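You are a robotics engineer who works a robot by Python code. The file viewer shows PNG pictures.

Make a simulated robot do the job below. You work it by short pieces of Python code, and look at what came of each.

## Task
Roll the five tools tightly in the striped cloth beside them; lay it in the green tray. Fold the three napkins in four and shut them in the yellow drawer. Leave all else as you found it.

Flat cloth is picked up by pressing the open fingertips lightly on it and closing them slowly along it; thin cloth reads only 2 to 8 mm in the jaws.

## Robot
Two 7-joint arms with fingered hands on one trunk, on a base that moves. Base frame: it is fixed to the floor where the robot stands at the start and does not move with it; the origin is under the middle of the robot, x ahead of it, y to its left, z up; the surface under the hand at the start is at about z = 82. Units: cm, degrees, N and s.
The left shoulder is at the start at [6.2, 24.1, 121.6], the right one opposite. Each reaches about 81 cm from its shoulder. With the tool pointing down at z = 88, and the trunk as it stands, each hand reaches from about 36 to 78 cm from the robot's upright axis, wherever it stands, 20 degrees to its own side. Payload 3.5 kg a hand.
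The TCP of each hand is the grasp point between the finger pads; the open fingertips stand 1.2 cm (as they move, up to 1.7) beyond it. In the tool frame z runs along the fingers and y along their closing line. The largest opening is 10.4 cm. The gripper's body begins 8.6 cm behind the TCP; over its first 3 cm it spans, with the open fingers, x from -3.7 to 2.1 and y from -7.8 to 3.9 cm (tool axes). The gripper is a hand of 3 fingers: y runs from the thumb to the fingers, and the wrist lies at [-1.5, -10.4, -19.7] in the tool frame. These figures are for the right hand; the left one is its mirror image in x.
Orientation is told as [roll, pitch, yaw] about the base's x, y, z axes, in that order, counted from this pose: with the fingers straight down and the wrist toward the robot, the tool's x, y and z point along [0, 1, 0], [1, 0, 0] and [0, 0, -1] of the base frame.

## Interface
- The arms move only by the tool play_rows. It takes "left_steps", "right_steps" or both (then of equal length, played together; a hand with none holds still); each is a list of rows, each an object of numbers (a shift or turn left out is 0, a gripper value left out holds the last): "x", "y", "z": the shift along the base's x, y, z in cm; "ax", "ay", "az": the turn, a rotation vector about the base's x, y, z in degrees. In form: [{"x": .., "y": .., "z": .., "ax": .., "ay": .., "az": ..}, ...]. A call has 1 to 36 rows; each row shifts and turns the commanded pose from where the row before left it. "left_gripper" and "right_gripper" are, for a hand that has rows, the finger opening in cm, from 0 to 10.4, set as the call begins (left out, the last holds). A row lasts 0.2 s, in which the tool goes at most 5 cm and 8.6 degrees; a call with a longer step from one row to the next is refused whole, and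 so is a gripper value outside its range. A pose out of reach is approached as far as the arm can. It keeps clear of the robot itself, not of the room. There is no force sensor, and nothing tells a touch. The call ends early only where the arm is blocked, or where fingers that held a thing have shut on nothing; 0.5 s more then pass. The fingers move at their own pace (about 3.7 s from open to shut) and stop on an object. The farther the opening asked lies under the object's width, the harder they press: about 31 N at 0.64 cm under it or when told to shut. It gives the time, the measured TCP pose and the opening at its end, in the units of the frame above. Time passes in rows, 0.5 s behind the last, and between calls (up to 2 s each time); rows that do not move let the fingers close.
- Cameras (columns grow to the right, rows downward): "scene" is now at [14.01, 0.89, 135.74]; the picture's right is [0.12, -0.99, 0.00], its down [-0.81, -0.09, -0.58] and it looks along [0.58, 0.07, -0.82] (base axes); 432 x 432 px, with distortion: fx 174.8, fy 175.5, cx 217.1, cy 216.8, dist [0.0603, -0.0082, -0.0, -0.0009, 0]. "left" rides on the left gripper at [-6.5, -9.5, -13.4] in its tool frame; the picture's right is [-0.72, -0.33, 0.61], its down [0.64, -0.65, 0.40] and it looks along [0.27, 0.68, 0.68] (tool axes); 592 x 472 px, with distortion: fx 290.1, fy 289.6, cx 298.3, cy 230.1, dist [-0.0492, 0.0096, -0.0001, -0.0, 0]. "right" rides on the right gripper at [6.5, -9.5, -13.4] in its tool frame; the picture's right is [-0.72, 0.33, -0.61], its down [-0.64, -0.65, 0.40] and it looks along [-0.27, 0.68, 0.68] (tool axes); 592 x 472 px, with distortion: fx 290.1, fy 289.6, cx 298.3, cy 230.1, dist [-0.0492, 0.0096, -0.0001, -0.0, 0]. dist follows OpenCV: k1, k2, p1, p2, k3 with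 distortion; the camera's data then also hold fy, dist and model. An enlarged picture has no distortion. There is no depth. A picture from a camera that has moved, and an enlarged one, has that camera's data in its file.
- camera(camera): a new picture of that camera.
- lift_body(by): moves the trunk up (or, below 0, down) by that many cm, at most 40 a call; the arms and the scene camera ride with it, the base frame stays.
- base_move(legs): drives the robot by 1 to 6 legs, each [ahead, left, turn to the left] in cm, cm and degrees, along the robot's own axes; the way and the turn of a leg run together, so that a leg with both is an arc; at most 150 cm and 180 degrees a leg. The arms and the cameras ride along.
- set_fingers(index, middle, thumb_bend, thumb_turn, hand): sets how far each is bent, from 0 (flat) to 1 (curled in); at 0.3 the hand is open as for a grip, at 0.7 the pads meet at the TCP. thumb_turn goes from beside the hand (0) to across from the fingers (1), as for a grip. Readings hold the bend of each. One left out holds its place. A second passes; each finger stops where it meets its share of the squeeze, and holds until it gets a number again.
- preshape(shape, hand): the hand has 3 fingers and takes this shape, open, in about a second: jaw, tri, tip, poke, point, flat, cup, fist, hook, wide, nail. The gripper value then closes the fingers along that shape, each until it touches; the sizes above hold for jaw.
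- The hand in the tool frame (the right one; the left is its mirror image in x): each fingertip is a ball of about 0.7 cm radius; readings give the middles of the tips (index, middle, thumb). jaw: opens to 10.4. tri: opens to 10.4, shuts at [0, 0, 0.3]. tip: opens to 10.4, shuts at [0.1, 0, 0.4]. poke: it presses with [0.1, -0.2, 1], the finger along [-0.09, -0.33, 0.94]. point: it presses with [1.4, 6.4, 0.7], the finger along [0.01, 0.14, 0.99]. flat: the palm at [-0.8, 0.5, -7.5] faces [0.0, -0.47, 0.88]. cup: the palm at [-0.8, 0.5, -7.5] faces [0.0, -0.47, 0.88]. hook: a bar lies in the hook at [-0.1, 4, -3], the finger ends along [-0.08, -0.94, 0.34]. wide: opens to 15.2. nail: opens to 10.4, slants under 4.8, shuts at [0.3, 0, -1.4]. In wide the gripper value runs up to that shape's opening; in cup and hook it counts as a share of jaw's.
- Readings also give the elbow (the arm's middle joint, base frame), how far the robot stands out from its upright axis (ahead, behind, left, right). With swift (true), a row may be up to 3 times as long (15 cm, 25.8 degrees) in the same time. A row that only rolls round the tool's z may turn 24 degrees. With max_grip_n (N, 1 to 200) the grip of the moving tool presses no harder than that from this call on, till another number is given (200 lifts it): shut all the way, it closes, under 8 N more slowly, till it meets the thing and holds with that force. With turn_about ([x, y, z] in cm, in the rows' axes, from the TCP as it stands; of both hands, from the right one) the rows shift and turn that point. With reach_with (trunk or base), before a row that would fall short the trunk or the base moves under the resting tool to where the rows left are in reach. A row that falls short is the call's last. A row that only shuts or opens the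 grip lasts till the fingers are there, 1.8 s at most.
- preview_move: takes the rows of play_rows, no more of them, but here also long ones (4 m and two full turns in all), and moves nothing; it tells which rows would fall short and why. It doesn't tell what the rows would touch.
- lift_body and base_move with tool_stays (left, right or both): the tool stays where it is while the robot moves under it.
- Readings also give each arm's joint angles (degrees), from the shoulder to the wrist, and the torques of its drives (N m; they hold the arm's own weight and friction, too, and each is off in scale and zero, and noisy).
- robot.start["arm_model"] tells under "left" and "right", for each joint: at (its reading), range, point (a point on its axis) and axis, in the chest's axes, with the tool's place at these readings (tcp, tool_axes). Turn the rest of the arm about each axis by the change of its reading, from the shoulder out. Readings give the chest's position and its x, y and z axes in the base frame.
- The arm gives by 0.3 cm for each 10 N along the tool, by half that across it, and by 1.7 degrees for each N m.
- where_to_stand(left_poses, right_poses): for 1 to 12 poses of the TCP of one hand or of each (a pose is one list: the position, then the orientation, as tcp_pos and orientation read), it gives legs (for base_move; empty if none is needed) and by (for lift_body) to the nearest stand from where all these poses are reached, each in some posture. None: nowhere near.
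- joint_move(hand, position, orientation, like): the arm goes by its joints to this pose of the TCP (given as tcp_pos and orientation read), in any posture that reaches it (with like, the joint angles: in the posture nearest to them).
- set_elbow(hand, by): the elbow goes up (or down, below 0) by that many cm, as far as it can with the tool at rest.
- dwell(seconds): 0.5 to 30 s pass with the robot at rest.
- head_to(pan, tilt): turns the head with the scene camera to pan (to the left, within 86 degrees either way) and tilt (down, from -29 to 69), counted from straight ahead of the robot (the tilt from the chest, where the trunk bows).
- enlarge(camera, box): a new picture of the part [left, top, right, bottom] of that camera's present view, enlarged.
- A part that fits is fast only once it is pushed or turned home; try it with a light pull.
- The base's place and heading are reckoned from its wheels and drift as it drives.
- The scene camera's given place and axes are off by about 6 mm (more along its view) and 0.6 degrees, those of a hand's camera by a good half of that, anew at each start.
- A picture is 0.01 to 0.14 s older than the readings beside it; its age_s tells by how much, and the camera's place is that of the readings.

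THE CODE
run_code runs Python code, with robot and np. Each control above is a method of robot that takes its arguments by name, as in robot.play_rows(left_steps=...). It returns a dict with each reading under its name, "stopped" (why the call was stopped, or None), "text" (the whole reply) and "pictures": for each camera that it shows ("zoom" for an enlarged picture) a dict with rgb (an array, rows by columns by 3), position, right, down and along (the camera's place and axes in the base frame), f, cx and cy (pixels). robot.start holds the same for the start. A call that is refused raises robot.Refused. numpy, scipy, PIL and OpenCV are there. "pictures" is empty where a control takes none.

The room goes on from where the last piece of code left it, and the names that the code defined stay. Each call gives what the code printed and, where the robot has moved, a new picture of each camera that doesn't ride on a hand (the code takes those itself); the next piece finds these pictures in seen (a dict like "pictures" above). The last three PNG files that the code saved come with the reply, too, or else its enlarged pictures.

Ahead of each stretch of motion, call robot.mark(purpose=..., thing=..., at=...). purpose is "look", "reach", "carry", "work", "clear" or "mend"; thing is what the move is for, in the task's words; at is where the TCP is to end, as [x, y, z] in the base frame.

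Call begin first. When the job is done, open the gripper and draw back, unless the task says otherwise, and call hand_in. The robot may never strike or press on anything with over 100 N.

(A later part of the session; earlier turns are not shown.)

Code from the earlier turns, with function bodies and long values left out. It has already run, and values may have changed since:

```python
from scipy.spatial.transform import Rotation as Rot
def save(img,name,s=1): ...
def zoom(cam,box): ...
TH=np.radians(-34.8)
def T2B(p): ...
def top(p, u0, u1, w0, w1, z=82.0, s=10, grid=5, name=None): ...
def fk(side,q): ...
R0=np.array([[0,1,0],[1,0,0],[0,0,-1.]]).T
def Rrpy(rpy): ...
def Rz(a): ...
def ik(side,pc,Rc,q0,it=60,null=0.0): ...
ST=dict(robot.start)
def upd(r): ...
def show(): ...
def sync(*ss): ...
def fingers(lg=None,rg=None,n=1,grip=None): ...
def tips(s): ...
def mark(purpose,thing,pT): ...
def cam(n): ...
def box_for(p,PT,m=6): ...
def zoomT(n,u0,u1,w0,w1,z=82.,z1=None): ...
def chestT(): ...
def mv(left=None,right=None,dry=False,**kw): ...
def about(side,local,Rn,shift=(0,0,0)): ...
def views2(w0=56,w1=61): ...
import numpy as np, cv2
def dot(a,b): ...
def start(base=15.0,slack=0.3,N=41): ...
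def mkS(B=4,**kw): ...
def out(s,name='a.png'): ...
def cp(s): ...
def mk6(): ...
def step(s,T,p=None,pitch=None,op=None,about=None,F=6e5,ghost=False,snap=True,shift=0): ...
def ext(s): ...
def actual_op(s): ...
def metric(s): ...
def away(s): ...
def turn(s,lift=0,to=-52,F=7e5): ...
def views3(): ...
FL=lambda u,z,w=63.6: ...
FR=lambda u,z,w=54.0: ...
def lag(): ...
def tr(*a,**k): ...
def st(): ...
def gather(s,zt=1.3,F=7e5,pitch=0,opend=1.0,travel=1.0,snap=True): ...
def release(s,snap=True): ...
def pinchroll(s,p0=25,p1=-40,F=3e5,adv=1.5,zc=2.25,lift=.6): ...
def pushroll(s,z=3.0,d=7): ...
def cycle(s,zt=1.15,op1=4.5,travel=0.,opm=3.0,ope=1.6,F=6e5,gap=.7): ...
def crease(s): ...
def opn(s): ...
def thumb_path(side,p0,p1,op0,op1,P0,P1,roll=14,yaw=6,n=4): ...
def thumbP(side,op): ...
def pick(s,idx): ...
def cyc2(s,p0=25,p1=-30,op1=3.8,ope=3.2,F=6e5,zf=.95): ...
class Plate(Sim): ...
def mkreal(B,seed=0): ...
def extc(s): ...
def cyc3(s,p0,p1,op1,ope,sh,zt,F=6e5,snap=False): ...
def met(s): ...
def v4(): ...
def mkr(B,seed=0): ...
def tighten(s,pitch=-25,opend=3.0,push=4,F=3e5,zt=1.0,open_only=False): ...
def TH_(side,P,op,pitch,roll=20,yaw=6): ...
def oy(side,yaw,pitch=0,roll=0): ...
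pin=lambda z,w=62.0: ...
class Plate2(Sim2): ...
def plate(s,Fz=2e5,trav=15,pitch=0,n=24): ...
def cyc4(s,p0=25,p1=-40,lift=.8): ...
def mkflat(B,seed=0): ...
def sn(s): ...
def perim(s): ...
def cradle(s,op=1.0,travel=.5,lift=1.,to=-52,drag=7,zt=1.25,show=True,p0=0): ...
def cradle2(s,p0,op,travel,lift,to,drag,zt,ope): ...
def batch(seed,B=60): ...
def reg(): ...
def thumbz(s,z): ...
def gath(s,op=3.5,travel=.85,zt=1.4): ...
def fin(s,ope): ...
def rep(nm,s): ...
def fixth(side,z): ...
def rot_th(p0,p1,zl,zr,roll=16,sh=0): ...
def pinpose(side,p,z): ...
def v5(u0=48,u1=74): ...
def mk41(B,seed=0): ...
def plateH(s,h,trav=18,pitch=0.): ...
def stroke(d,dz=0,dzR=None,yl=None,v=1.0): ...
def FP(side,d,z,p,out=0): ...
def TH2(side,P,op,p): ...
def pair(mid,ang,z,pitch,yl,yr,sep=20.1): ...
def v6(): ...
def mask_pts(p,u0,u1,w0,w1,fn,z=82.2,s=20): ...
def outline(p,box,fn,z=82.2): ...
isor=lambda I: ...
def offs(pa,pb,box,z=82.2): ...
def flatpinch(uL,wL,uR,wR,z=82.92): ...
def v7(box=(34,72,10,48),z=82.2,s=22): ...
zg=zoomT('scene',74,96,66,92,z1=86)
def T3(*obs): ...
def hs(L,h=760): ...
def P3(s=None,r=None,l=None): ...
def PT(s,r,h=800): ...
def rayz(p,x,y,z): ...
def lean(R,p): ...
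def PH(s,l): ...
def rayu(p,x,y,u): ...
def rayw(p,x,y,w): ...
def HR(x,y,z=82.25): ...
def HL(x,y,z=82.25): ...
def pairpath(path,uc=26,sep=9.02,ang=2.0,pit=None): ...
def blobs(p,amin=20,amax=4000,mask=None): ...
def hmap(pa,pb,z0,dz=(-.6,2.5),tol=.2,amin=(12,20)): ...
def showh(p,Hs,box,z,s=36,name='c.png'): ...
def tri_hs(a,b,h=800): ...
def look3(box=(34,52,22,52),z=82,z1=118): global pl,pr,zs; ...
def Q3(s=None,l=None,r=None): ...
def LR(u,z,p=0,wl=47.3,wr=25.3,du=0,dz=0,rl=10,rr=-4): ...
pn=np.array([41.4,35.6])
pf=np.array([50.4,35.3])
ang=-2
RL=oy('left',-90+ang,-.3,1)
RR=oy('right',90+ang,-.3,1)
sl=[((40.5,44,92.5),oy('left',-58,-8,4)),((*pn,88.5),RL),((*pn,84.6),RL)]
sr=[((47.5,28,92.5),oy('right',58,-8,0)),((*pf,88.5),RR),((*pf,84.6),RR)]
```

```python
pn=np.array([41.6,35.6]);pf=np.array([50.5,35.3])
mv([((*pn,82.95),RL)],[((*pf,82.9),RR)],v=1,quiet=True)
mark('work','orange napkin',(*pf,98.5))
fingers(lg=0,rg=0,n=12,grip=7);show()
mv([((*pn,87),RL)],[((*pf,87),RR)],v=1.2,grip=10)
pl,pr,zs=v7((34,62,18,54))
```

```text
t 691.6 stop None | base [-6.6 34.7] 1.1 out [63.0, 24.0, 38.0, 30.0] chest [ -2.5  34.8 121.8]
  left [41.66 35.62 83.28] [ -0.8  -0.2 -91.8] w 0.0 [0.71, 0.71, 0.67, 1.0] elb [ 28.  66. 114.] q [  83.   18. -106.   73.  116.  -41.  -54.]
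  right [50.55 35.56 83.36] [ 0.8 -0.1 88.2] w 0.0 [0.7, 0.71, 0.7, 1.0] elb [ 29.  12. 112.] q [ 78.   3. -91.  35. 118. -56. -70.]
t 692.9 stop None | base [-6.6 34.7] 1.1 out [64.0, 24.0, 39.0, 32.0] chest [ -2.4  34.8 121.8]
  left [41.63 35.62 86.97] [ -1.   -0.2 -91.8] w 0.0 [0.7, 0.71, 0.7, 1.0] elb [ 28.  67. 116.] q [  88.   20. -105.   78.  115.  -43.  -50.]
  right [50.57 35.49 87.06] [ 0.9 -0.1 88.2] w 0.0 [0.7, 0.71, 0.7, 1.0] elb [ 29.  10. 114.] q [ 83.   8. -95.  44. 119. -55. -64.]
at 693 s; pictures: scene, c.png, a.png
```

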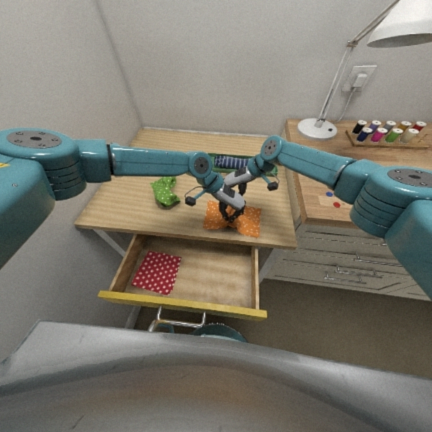

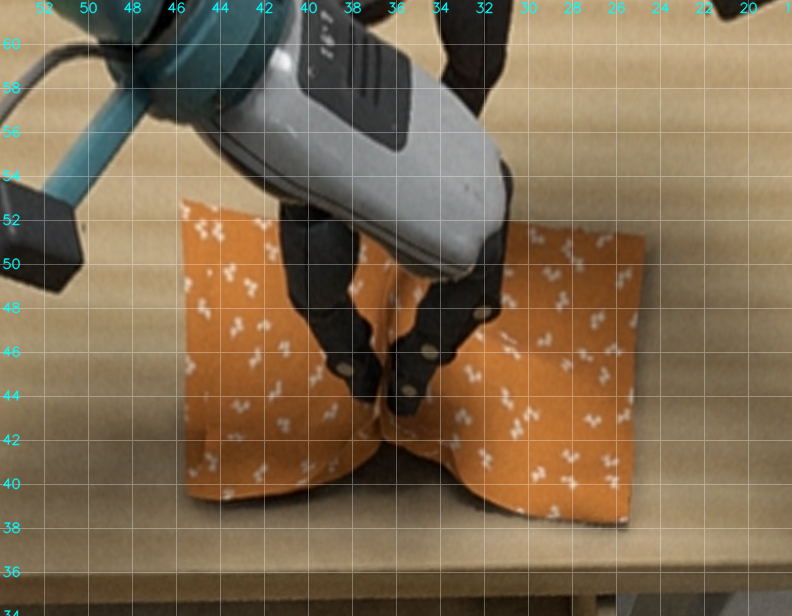

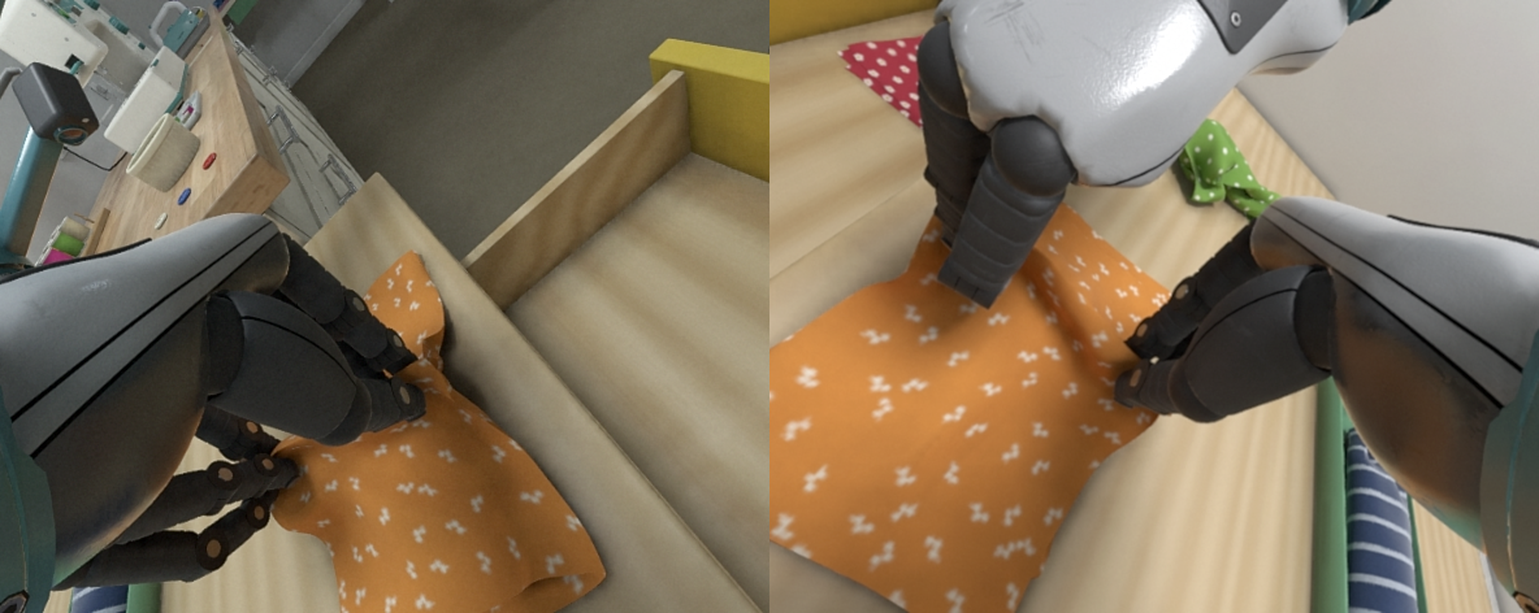

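```python
s0l=[((41.6,35.6,94),RL),((41,35.6,98.2),RL)];s0r=[((50.5,35.3,94),RR),((49.9,35.4,98.2),RR)]
a,b=pairpath([(37.5,98),(39,90),(39,85)],uc=26.4)
a2,b2=pairpath([(39,82.6),(42.5,81.8),(46.5,79),(49.8,75.5),(51.5,72.4)],uc=26.4,pit=[0,3,6,9,12])
r=mv(s0l+a+a2,s0r+b+b2,dry=True)
print(a2[-1][0],b2[-1][0])
```

```text
left q [  80.   48. -141.  104.   33.   13.   10.] elb end [ 19.  80. 113.] max w 80.5 min z 113.1 err 0.0
right q [  71.  -18. -118.   51.   92.  -36.  -20.] elb end [ 24.  23. 108.] max w 22.8 min z 108.2 err 0.0
18 rows: every row is in reach
left fingertips at the last pose, as now bent (base frame): [[46.2, 30.1, 72.0], [47.7, 29.1, 72.0], [47.5, 30.9, 71.8]]
right fingertips at the last pose, as now bent (base frame): [[53.8, 25.7, 72.0], [55.5, 24.7, 72.0], [53.8, 24.2, 72.3]]
(np.float64(21.315247370143876), np.float64(51.342603269871724), 72.4) (np.float64(30.32975262985612), np.float64(51.657396730128276), 72.4)
at 693 s; pictures: scene
```

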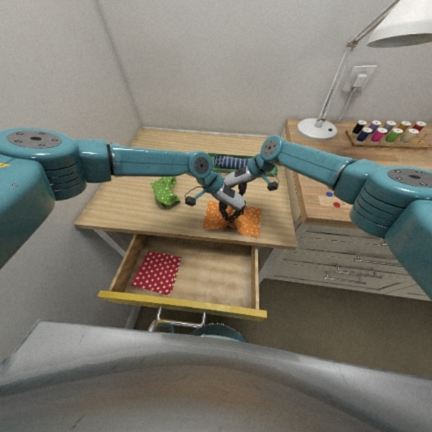

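```python
mark('carry','orange napkin',(30.8,39,85))
a,b=pairpath([(36.5,98),(38.5,91),(39,85)],uc=26.4)
mv(s0l+a,s0r+b,v=2.6,hold=3)
pl=cam('left');pr=cam('right');zs=zoomT('scene',14,38,26,60,z=70.5,z1=86)
save(hs([zs],900),'a.png');save(hs([pl,pr],700),'b.png')
```

```text
t 697.1 stop None | base [-6.6 34.7] 1.1 out [44.0, 24.0, 46.0, 38.0] chest [ -2.4  34.8 121.8]
  left [21.74 38.89 84.93] [ -0.1   0.2 -88.2] w 0.0 [0.7, 0.71, 0.7, 1.0] elb [ 25.  74. 118.] q [  93.   33. -125.  128.   46.  -29.   26.]
  right [30.75 39.28 85.01] [-0.1  0.  92. ] w 0.0 [0.7, 0.71, 0.7, 1.0] elb [ 29.   4. 118.] q [  91.   18. -116.  102.   82.  -27.   -6.]
at 697 s; pictures: scene, a.png, b.png
```

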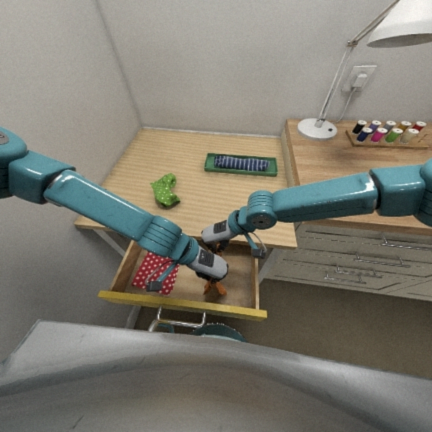

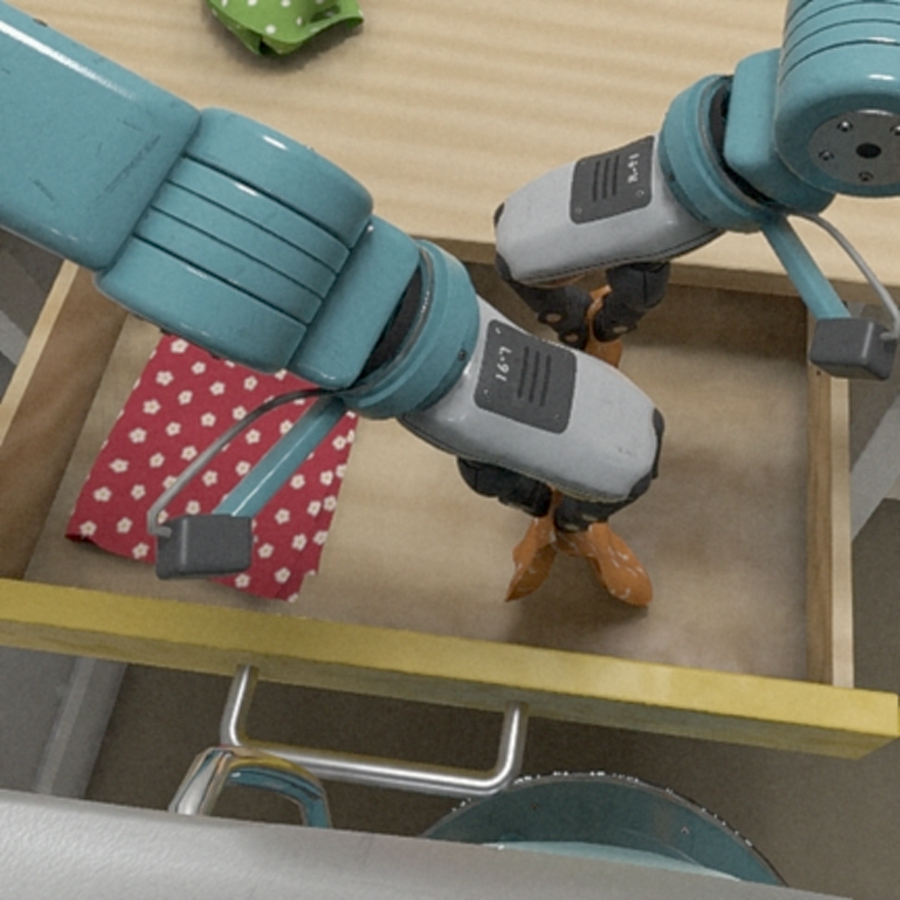

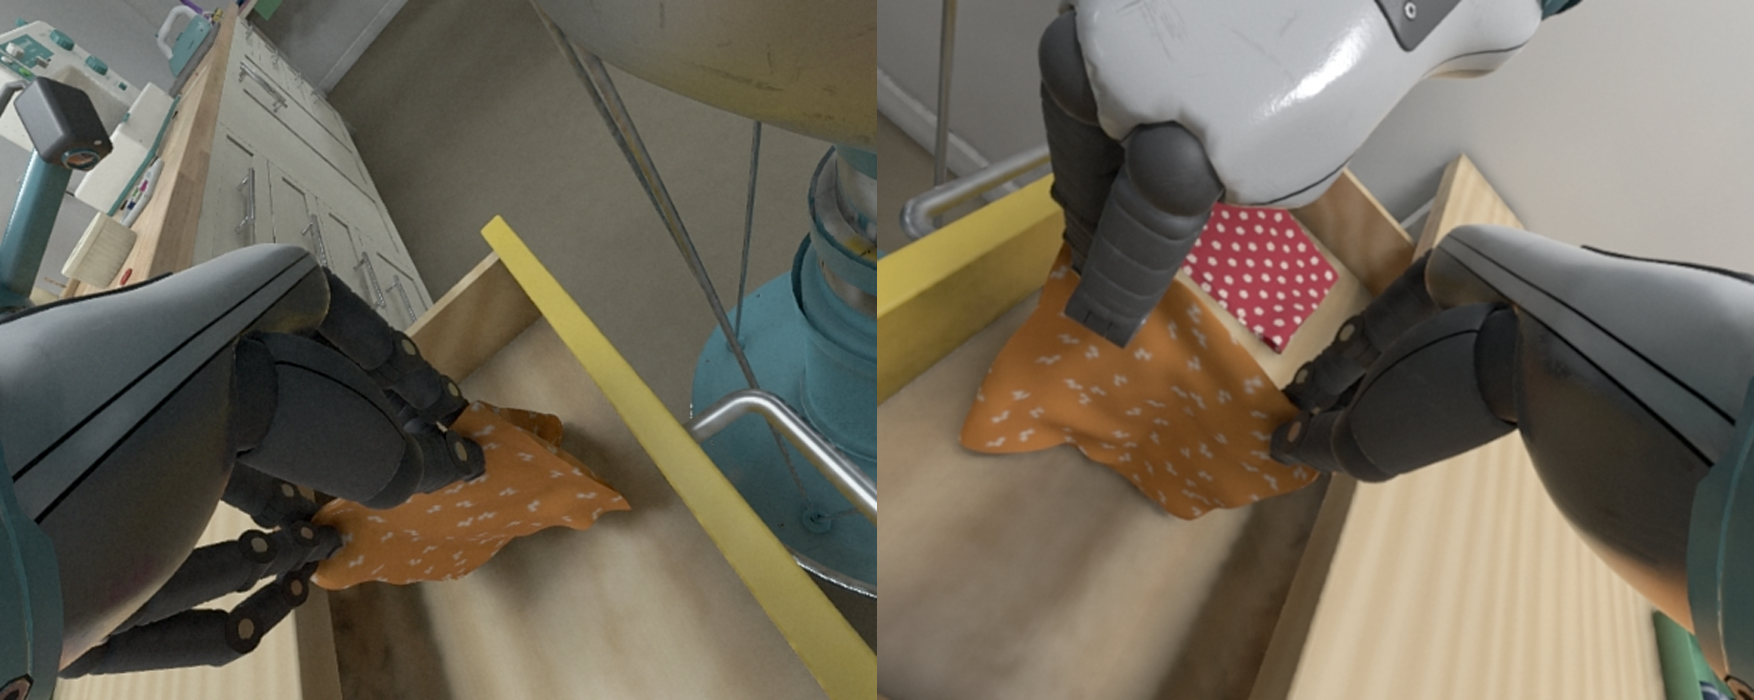

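```python
print('Lnear',Q3((507,600),(631,508),None));print('Rnear',Q3((648,603),None,(962,440)))
print('Rfar',Q3((618,365),None,(1188,518)))
print('red',[rayz(zs,x*432/900,y*432/900,70.8) for x,y in [(295,600),(357,420),(67,535)]])
print('wall',[rayz(zs,x*432/900,y*432/900,70.5) for x,y in [(806,660),(808,320),(25,580)]])
```

```text
Lnear (array([19.5, 42.1, 73.7]), array([0.01, 0.01]))
Rnear (array([20.6, 34.6, 72.5]), array([0.14, 0.14]))
Rfar (array([32.4, 37.6, 74.1]), array([0.77, 0.77]))
red [array([18.5, 54. , 70.8]), array([28.9, 53.2, 70.8]), array([20.1, 67.9, 70.8])]
wall [array([19.3, 25.9, 70.5]), array([39.4, 26.3, 70.5]), array([17.5, 69.4, 70.5])]
at 697 s; pictures: none, as the robot has not moved
```

```python
a,b=pairpath([(36.2,83.6),(36.5,81.7),(40,81.3),(43.5,80.6)],uc=26.6,pit=[0,0,2,4])
mark('carry','orange napkin',(30.5,51.7,72.4))
mv(a,b,v=1.3,blend=1.5)
pl=cam('left');pr=cam('right');zs=zoomT('scene',14,38,26,60,z=70.5,z1=86)
save(hs([zs],900),'a.png');save(hs([pl,pr],700),'b.png')
```

```text
t 699.8 stop None | base [-6.6 34.7] 1.1 out [44.0, 24.0, 50.0, 32.0] chest [ -2.4  34.8 121.8]
  left [21.8  43.38 80.59] [ -0.2  -4.1 -88. ] w 0.0 [0.7, 0.71, 0.7, 1.0] elb [ 22.  78. 116.] q [  88.   42. -131.  123.   40.  -16.   18.]
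  right [30.82 43.81 80.66] [-0.1  4.  92. ] w 0.0 [0.7, 0.71, 0.7, 1.0] elb [ 30.  11. 115.] q [  86.    6. -117.   89.   81.  -29.   -5.]
at 700 s; pictures: scene, a.png, b.png
```

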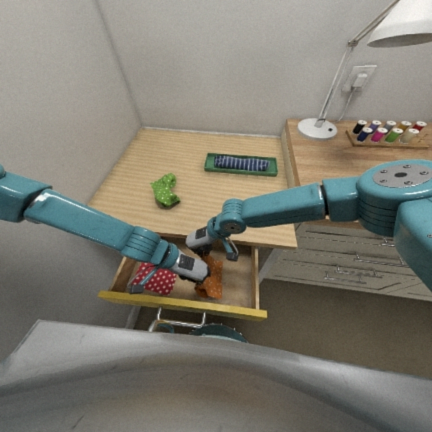

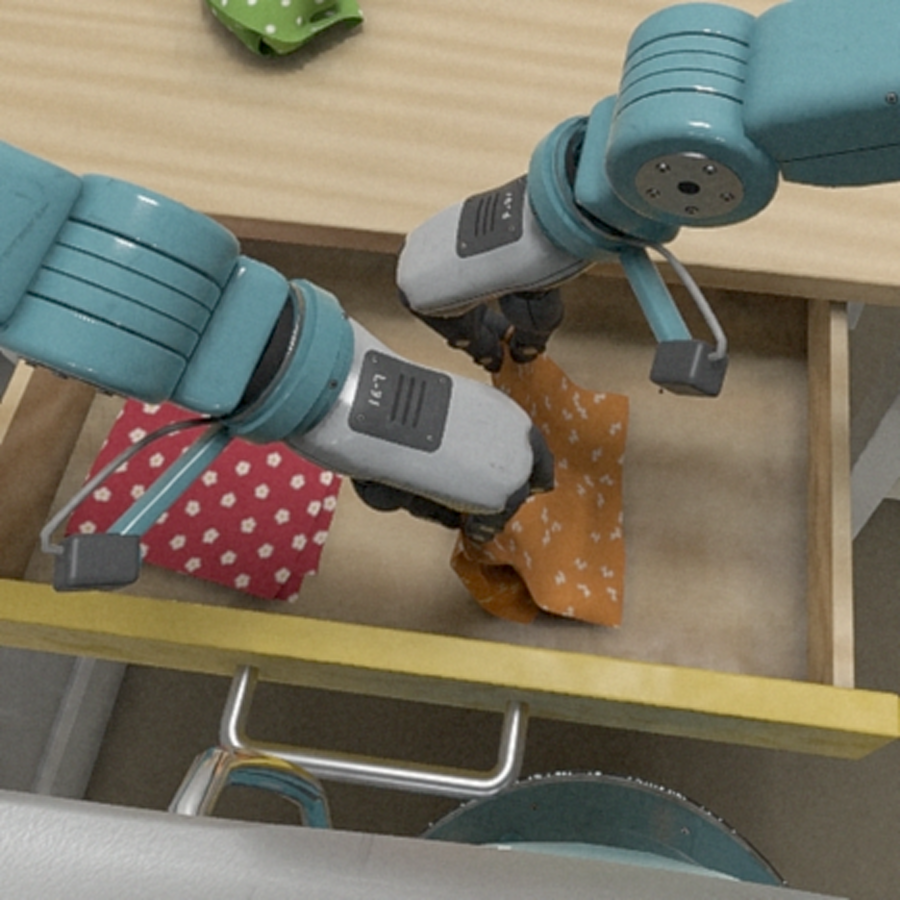

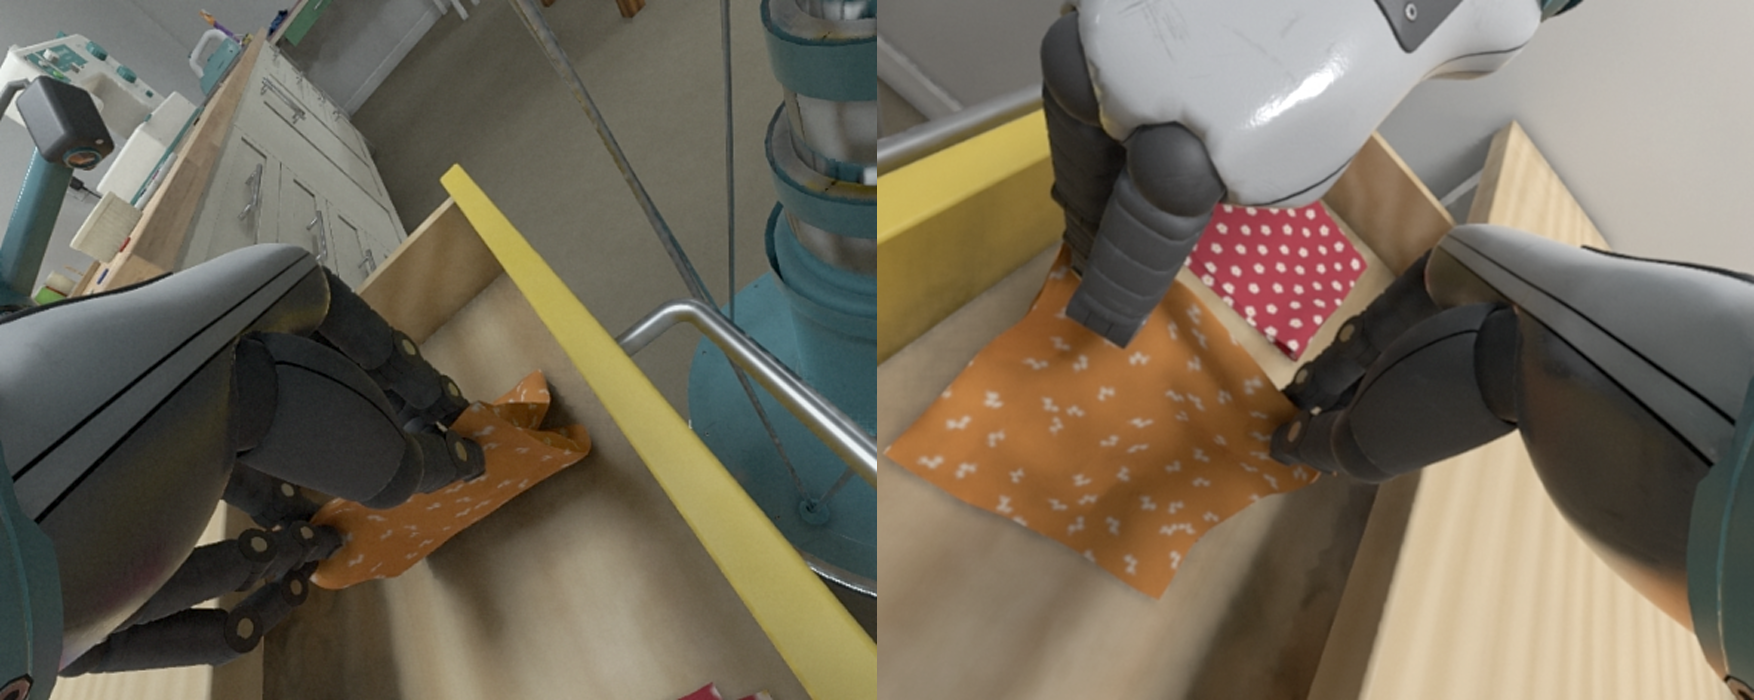

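```python
a,b=pairpath([(47,78.6),(50.3,75.6),(52,72.5)],uc=26.6,pit=[7,10,12])
mv(a,b,v=1.3,blend=2)
pl=cam('left');pr=cam('right');zs=zoomT('scene',14,38,30,64,z=70.5,z1=80)
save(hs([zs],900),'a.png');save(hs([pl,pr],700),'b.png')
```

```text
t 702.3 stop None | base [-6.6 34.7] 1.1 out [44.0, 24.0, 53.0, 31.0] chest [ -2.4  34.8 121.9]
  left [21.44 51.86 72.52] [ -0.3 -11.7 -88.3] w 0.0 [0.7, 0.71, 0.7, 1.0] elb [ 19.  80. 114.] q [  82.   47. -144.  104.   35.   14.   10.]
  right [30.49 52.24 72.54] [-0.3 11.8 92. ] w 0.0 [0.7, 0.71, 0.7, 1.0] elb [ 22.  22. 104.] q [ 60. -16. -97.  49.  70. -47. -24.]
at 702 s; pictures: scene, a.png, b.png
```

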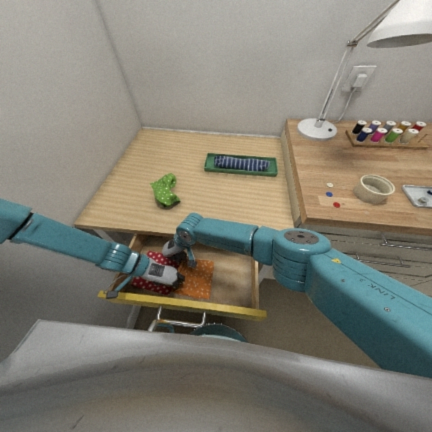

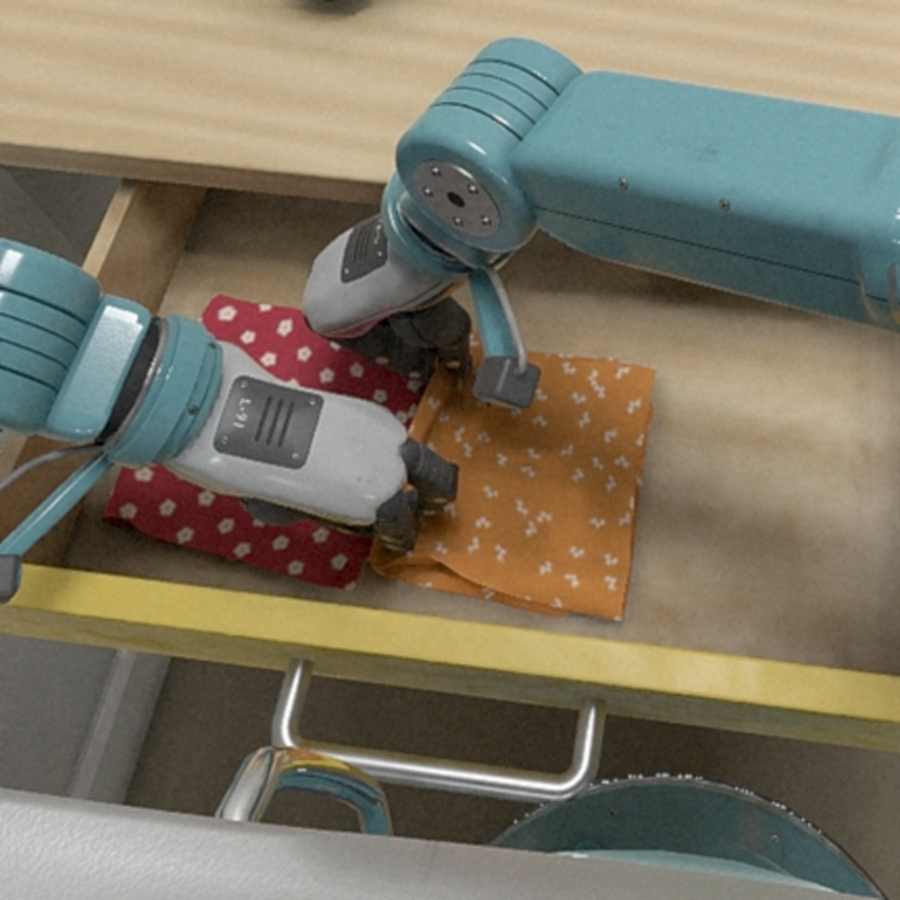

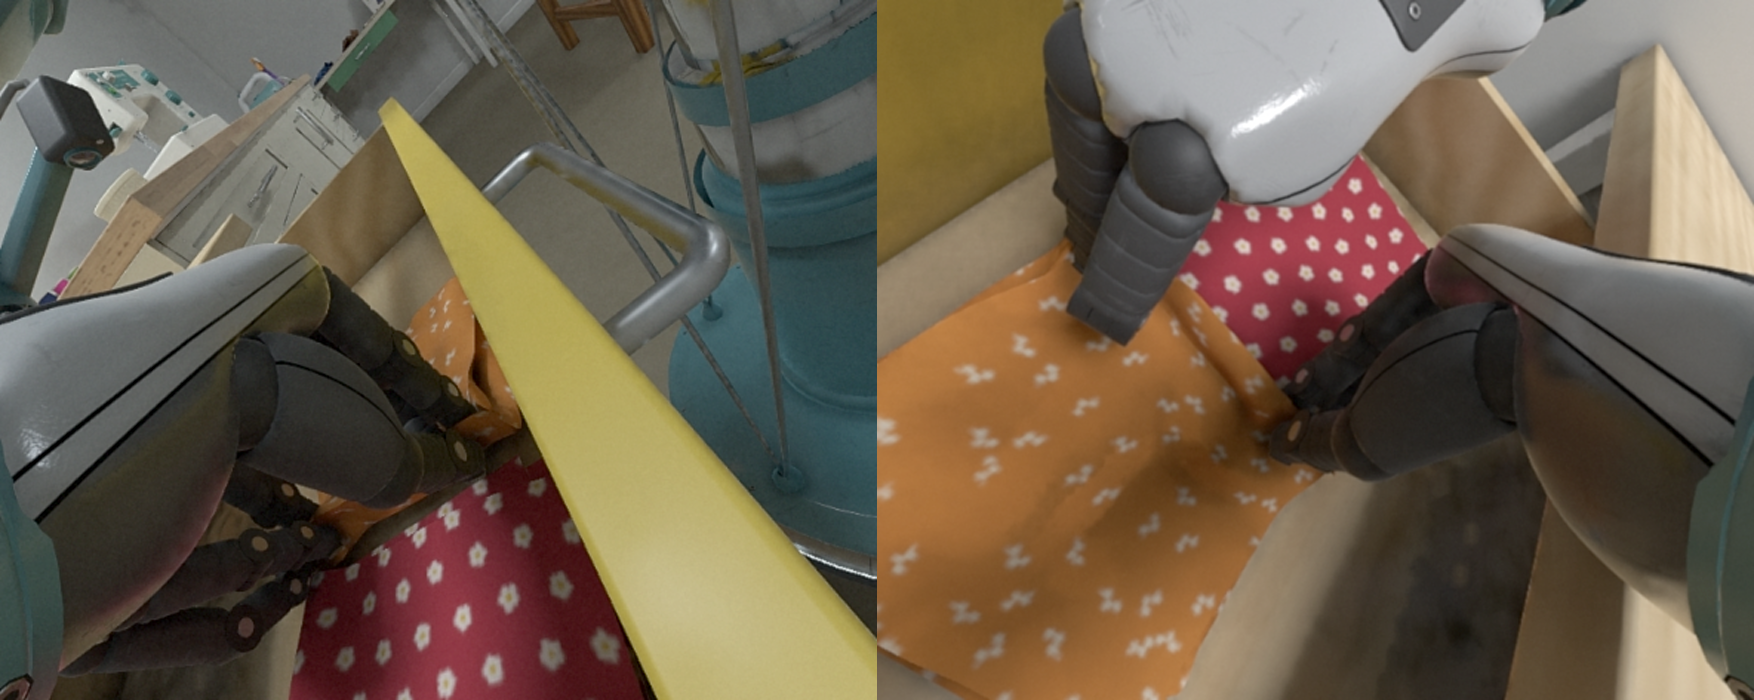

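```python
mark('clear','orange napkin',(31,36,94))
fingers(lg=1.8,rg=1.8,n=3)
a,b=pairpath([(52.8,75.5),(51.5,82)],uc=26.6,pit=[12,8])
a+=[((24,50,92),oy('left',-70,0,0))];b+=[((31,38,92),oy('right',70,0,0))]
r=mv(a,b,dry=True)
mv(a,b,v=2.6,blend=3)
pl=cam('left');pr=cam('right');zs=zoomT('scene',14,38,26,70,z=70.5,z1=74)
save(hs([zs],900),'a.png');save(hs([pl,pr],700),'b.png')
zg=zoomT('scene',44,68,52,76,z=82,z1=86);save(hs([zg],900),'c.png')
```

```text
left q [ 118.   58. -141.  141.   54.  -26.   25.] elb end [ 16.  84. 126.] max w 83.8 min z 113.5 err 6.0
right q [ 74.  28. -86. 118.  55. -59.  24.] elb end [ 26.  -0. 111.] max w 22.2 min z 104.5 err 0.0
9 rows: every row is in reach
left fingertips at the last pose, as now bent (base frame): [[47.3, 26.0, 91.6], [48.9, 25.6, 91.6], [48.7, 29.0, 91.7]]
right fingertips at the last pose, as now bent (base frame): [[48.2, 15.0, 91.6], [49.2, 13.6, 91.6], [45.8, 12.6, 91.7]]
STOPPED clock: 706.3
left_tcp_pos: [47.45, 28.78, 85.97]
left_orientation: [-0.2, -4.9, -116.0]
left_gripper_width: 1.96
left_shape: jaw
left_bend: [0.63, 0.63, 0.62, 1.0]
left_fingertips: [[-0.6, 1.63, 0.36], [1.1, 1.57, 0.34], [0.02, -1.68, 0.21]]
left_joint angles: [97.9, 62.8, -133.1, 132.0, -110.1, 18.3, 166.5]
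left_joint torques: [5.64, 0.13, 3.68, 2.59, 0.07, -0.69, 0.06]
left_elbow: [60.3, 61.6, 120.0]
right_tcp_pos: [51.75, 20.48, 86.07]
right_orientation: [-0.6, 4.5, 48.5]
right_gripper_width: 1.94
right_shape: jaw
right_bend: [0.63, 0.63, 0.62, 1.0]
right_fingertips: [[0.57, 1.65, 0.39], [-1.08, 1.61, 0.42], [0.03, -1.7, 0.27]]
right_joint angles: [68.0, 8.2, -86.4, 94.6, 59.2, -59.0, 3.3]
right_joint torques: [9.9, -0.69, 5.57, 1.31, 0.0, 1.01, 0.22]
right_elbow: [27.5, -7.2, 107.2]
left joints allow a turn about the tool's z of: [0.0, 0.0]
right joints allow a turn about the tool's z of: [90.0, -80.0]
trunk travel left (down, up): [-31.3, 44.1]
robot x, y, heading: [14.34, 32.26, -33.8]
stands out: [42.0, 24.0, 57.0, 31.0]
chest position: [17.88, 29.87, 121.88]
chest axes: [[0.8257, -0.5517, -0.1175], [0.5556, 0.8314, 0.0005], [0.0975, -0.0657, 0.9931]]
head pan, tilt: [6.7, 54.6]
stopped in row 9 (left hand): the arm was blocked; the commanded pose is now the measured one
t 706.3 stop stopped in row 9 (left hand): the arm was blocked; the commanded pose is now the measured one | base [-6.6 34.7] 1.0 out [42.0, 24.0, 57.0, 31.0] chest [ -2.4  34.7 121.9]
  left [22.54 50.71 85.97] [ -0.2  -4.9 -81.2] w 1.96 [0.63, 0.63, 0.62, 1.0] elb [ 14.  85. 120.] q [  98.   63. -133.  132. -110.   18.  166.]
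  right [30.81 46.35 86.07] [-0.6  4.5 83.3] w 1.94 [0.63, 0.63, 0.62, 1.0] elb [ 27.  10. 107.] q [ 68.   8. -86.  95.  59. -59.   3.]
Traceback (most recent call last):
  File "code308", line 6, in <module>
    mv(a,b,v=2.6,blend=3)
    ~~^^^^^^^^^^^^^^^^^^^
  File "code18", line 15, in mv
    return _go(left,right,**kw)
  File "code11", line 56, in go
    print('STOPPED',r['text']); sync(*W); show(); raise RuntimeError('stopped')
                                                  ^^^^^^^^^^^^^^^^^^^^^^^^^^^^^
RuntimeError: stopped
at 706 s; pictures: scene
```

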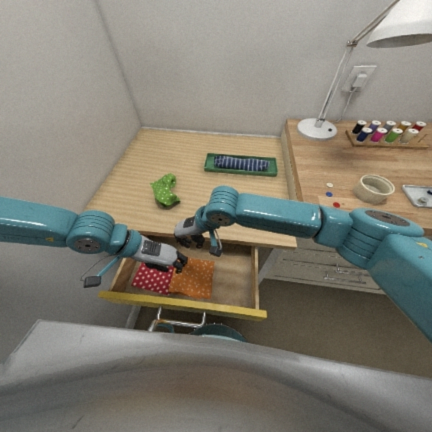

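```python
pl=cam('left');pr=cam('right');zs=zoomT('scene',14,38,26,70,z=70.5,z1=74)
save(hs([zs],900),'a.png');save(hs([pl,pr],700),'b.png')
zg=zoomT('scene',44,68,52,76,z=82,z1=86);save(hs([zg],900),'c.png')
for j in robot.start['arm_model']['left']['joints'] if 'joints' in robot.start['arm_model']['left'] else robot.start['arm_model']['left']: print(j if isinstance(j,str) else j.get('range'))
```

```text
at
range
point
axis
slides
tcp
tool_axes
at 706 s; pictures: a.png, b.png, c.png
```

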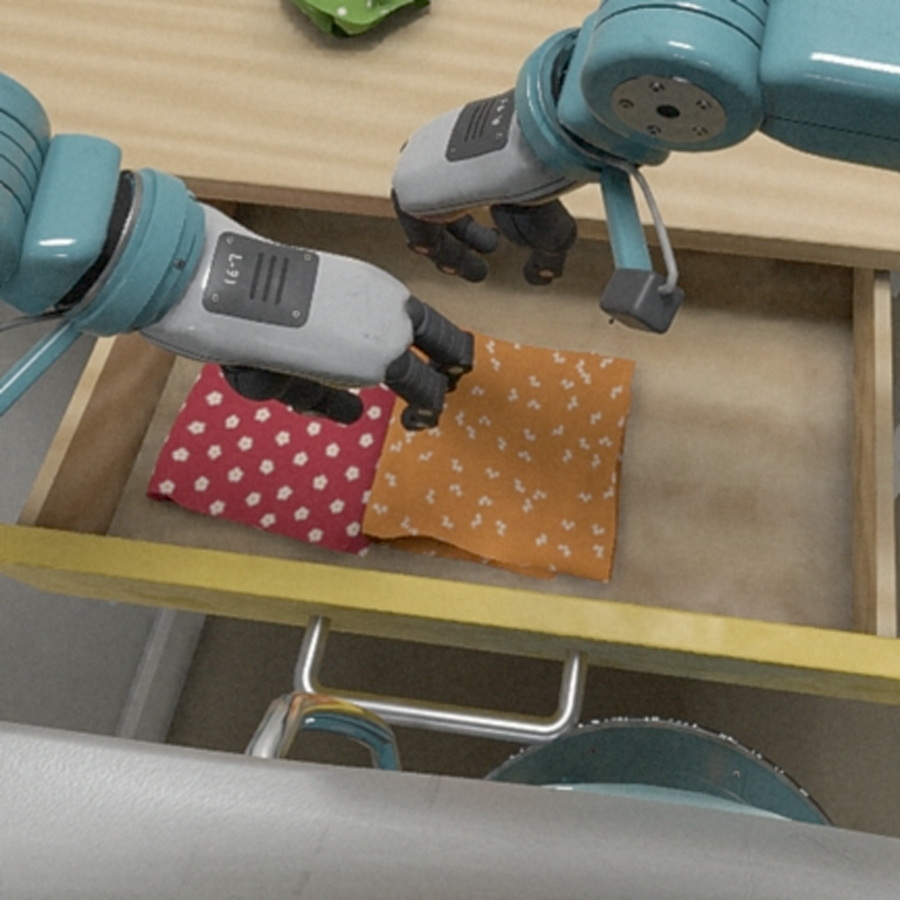

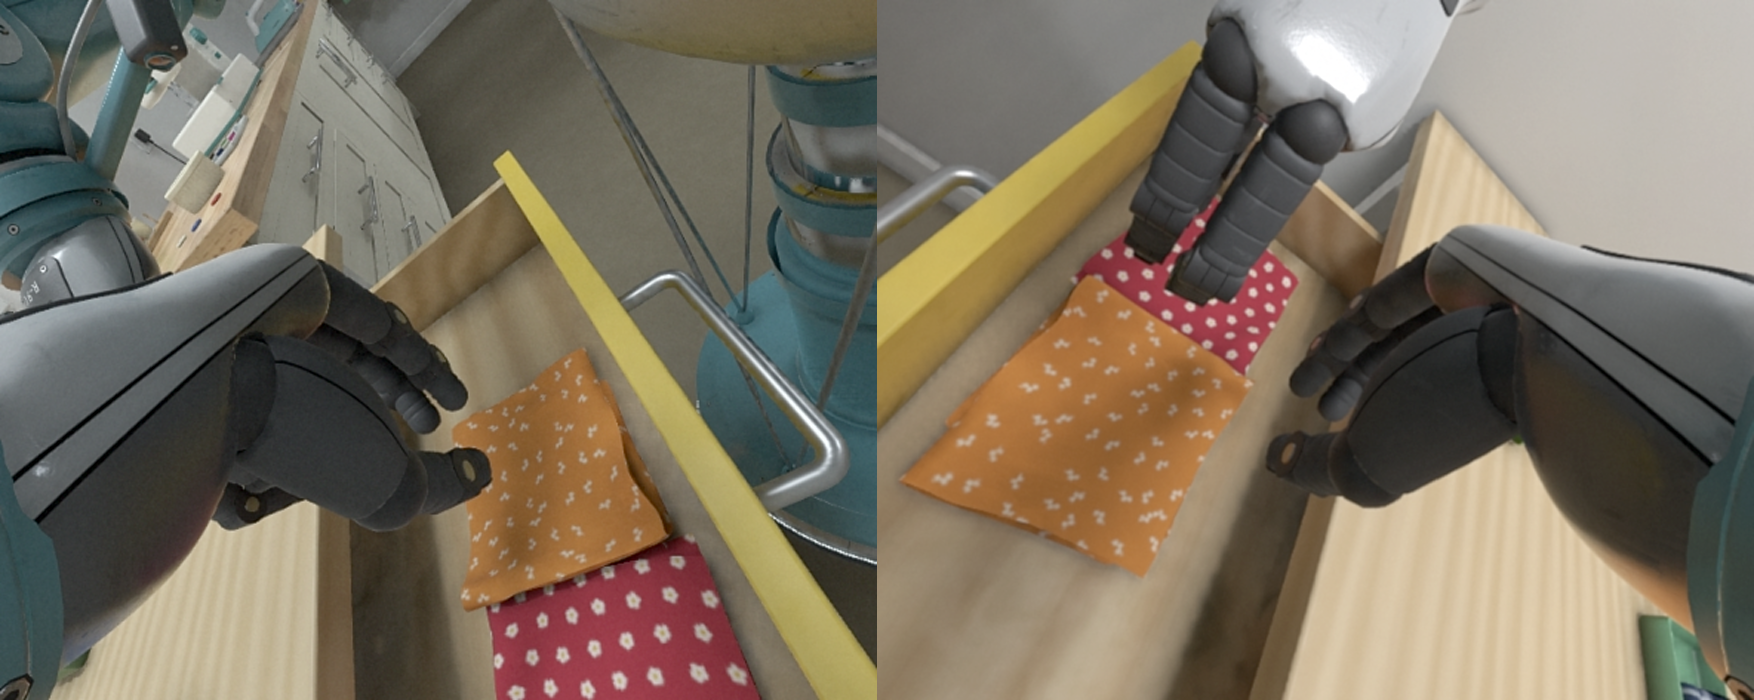

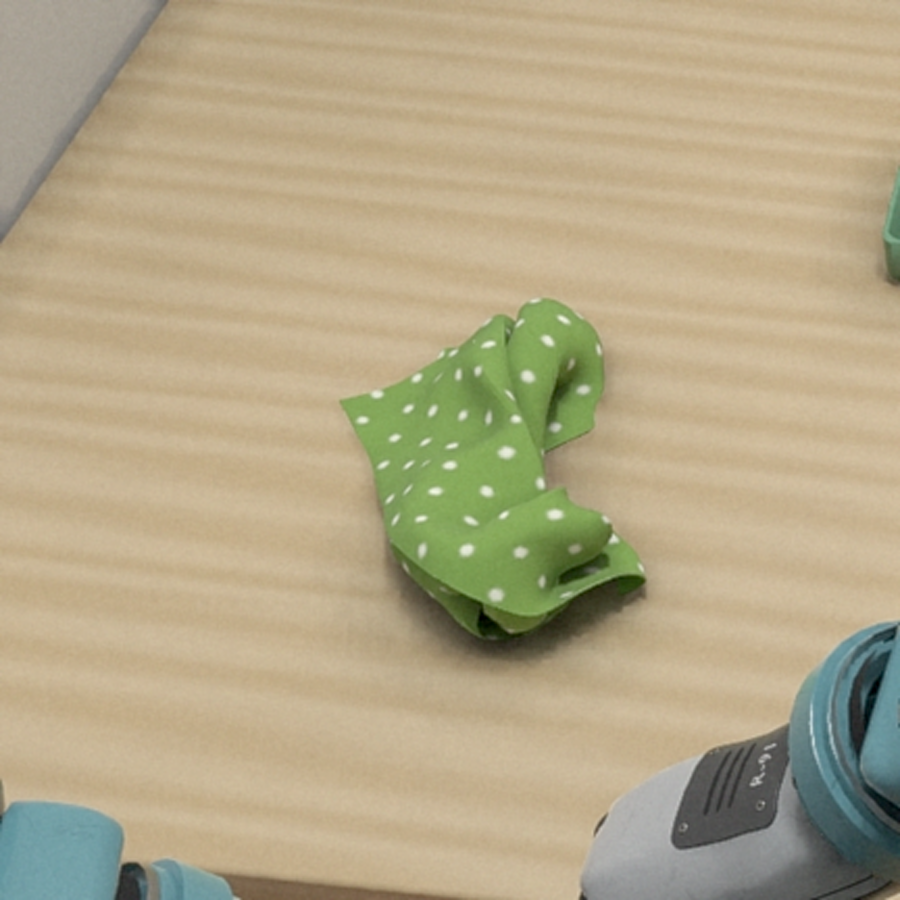

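```python
print(robot.start['arm_model']['left']['range'])
top(zg,44,70,52,76,z=82.2,s=32,grid=2,name='c.png')
```

```text
[[-66.0, 170.0], [-23.0, 147.0], [-147.0, 147.0], [2.0, 144.0], [-164.0, 164.0], [-115.0, 115.0], [-172.0, 172.0]]
at 706 s; pictures: c.png
```

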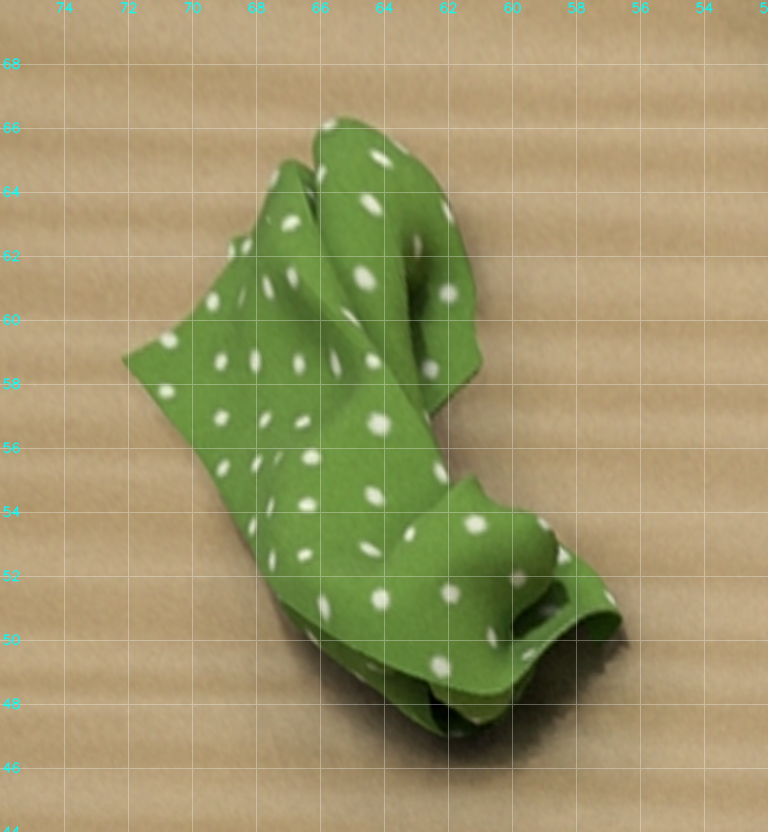

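```python
cT,CT=chestT()
def fkT(side,q):
    p,R,P=fk(side,q); return CT@p+cT,CT@R,(CT@P.T).T+cT
def jpath(side,q0,q1,n=12):
    for t in np.linspace(0,1,n+1):
        q=np.array(q0)*(1-t)+np.array(q1)*t;p,R,P=fkT(side,q)
        camp=p+R@np.array([-6.5 if side=='left' else 6.5,-9.5,-13.4])
        print('%.2f'%t,'tcp',p.round(1),'elb',P[3].round(),'wr',P[5].round(),'cam',camp.round())
qL=np.array(ST['left_joint angles'])
for z in (83,93):
  for seed in ([70,30,-60,70,20,-50,90],[80,40,-90,75,50,-55,80]):
    q,e,P=ik('left',CT.T@(np.array([57.4,69,z])-cT),CT.T@oy('left',37),seed,it=200)
    print(z,q.round(),e.round(2),(CT@P[3]+cT).round())
q1,e,P=ik('left',CT.T@(np.array([54,66,96])-cT),CT.T@oy('left',37),[70,30,-70,80,30,-55,95],it=200);print(q1.round(),e)
jpath('left',qL,q1)
```

```text
83 [ 66.  33. -70.  62.  31. -65.  74.] 0.0 [ 22.  73. 109.]
83 [ 78.  34. -94.  62.  43. -59.  83.] 0.0 [ 24.  74. 113.]
93 [ 74.  38. -68.  73.  36. -78.  71.] 0.0 [ 23.  76. 113.]
93 [ 88.  40. -92.  73.  49. -70.  79.] 0.0 [ 24.  76. 118.]
[ 80.  42. -76.  87.  41. -85.  80.] 0.00019280442188633542
0.00 tcp [22.5 50.7 85.9] elb [ 14.  85. 120.] wr [ 22.  63. 105.] cam [15. 60. 99.]
0.08 tcp [26.4 47.5 88.6] elb [ 15.  84. 120.] wr [ 25.  63. 105.] cam [17. 58. 99.]
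0.17 tcp [31.3 45.  91.9] elb [ 16.  84. 120.] wr [ 27.  62. 106.] cam [ 20.  56. 100.]
0.25 tcp [36.9 43.6 95.6] elb [ 17.  83. 119.] wr [ 29.  62. 106.] cam [ 24.  54. 102.]
0.33 tcp [42.8 43.8 99.2] elb [ 18.  83. 119.] wr [ 31.  61. 107.] cam [ 28.  52. 103.]
0.42 tcp [ 48.6  45.5 102.3] elb [ 18.  82. 119.] wr [ 33.  61. 108.] cam [ 32.  51. 105.]
0.50 tcp [ 53.7  48.7 104.6] elb [ 19.  81. 118.] wr [ 35.  60. 109.] cam [ 36.  51. 106.]
0.58 tcp [ 57.7  52.7 105.7] elb [ 20.  81. 118.] wr [ 37.  60. 110.] cam [ 40.  51. 108.]
0.67 tcp [ 60.2  57.2 105.4] elb [ 20.  80. 117.] wr [ 39.  60. 111.] cam [ 44.  51. 109.]
0.75 tcp [ 61.   61.3 103.8] elb [ 21.  79. 117.] wr [ 40.  60. 113.] cam [ 47.  53. 110.]
0.83 tcp [ 60.1  64.4 101.3] elb [ 21.  79. 116.] wr [ 42.  60. 114.] cam [ 49.  54. 110.]
0.92 tcp [57.7 66.  98.4] elb [ 22.  78. 116.] wr [ 43.  60. 115.] cam [ 50.  55. 110.]
1.00 tcp [54. 66. 96.] elb [ 22.  77. 115.] wr [ 45.  61. 116.] cam [ 50.  55. 109.]
at 706 s; pictures: none, as the robot has not moved
```

```python
sync()
sr=[((32,38,93),oy('right',60,0,10)),((39,25,99),oy('right',5,0,55))]
r=mv(right=sr,dry=True)
mark('clear','orange napkin',(39,25,99))
mv(right=sr,rg=3.2,quiet=True)
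def rpyB(R): return None
tgt=np.array([55.5,67.5,93]);Rt=oy('left',37)
q1,e,P=ik('left',CT.T@(tgt-cT),CT.T@Rt,[76,38,-76,80,38,-70,78],it=200);print(q1.round(),e)
RB=Rz(np.degrees(TH))@Rt;rpy=Rot.from_matrix(RB@R0.T).as_euler('xyz',degrees=True);print(rpy,np.abs(Rrpy(rpy)-RB).max(),T2B(tgt));show()
```

```text
right q [ 40.  59. -49. 123.  60. -32.  70.] elb end [ 12. -14. 108.] max w 9.8 min z 107.2 err 0.0
16 rows: every row is in reach
right fingertips at the last pose, as now bent (base frame): [[48.0, -1.9, 99.2], [47.5, -2.8, 97.8], [44.9, -0.7, 98.8]]
[ 78.  41. -77.  80.  40. -79.  78.] 0.005491060724050033
[0.  0.  2.2] 1.1102230246251565e-16 [84.09694693 23.75296861 93.        ]
t 710.0 stop None | base [-6.6 34.7] 1.1 out [52.0, 24.0, 57.0, 56.0] chest [ -2.4  34.7 121.9]
  left [22.53 50.71 85.97] [ -0.2  -4.9 -81.2] w 1.96 [0.63, 0.63, 0.62, 1.0] elb [ 14.  85. 120.] q [  98.   63. -133.  132. -110.   18.  166.]
  right [39.   24.9  98.94] [54.9  0.1  5.2] w 3.28 [0.57, 0.58, 0.57, 1.0] elb [ 12. -14. 108.] q [ 40.  59. -49. 123.  61. -32.  69.]
at 710 s; pictures: scene
```

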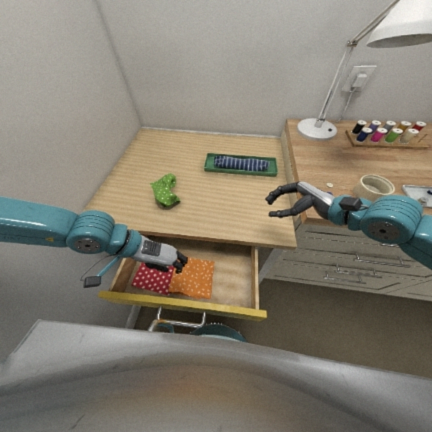

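```python
mark('reach','green napkin corner',tgt)
r=upd(robot.joint_move(hand='left',position=T2B(tgt).round(2).tolist(),orientation=[0,0,float(rpy[2])],like=q1.round(1).tolist()))
sync();show()
pl=cam('left');zl=zoom('left',box_for(pl,[(u,w,82) for u in (50,66) for w in (60,75)]))
zg=zoomT('scene',44,68,52,76,z=82,z1=86)
save(hs([pl,zl],700),'a.png');top(pl,48,68,58,78,z=82.15,s=36,grid=2,name='c.png')
```

```text
t 713.6 stop None | base [-6.6 34.7] 1.1 out [67.0, 24.0, 49.0, 56.0] chest [ -2.4  34.8 121.9]
  left [55.36 67.51 92.95] [ 0.1  0.1 37.2] w 1.94 [0.63, 0.63, 0.62, 1.0] elb [ 22.  77. 114.] q [ 78.  41. -76.  80.  40. -79.  78.]
  right [38.95 24.99 98.99] [54.8 -0.   5.2] w 3.28 [0.57, 0.58, 0.57, 1.0] elb [ 12. -14. 108.] q [ 40.  59. -49. 123.  61. -32.  69.]
at 714 s; pictures: scene, a.png, c.png
```

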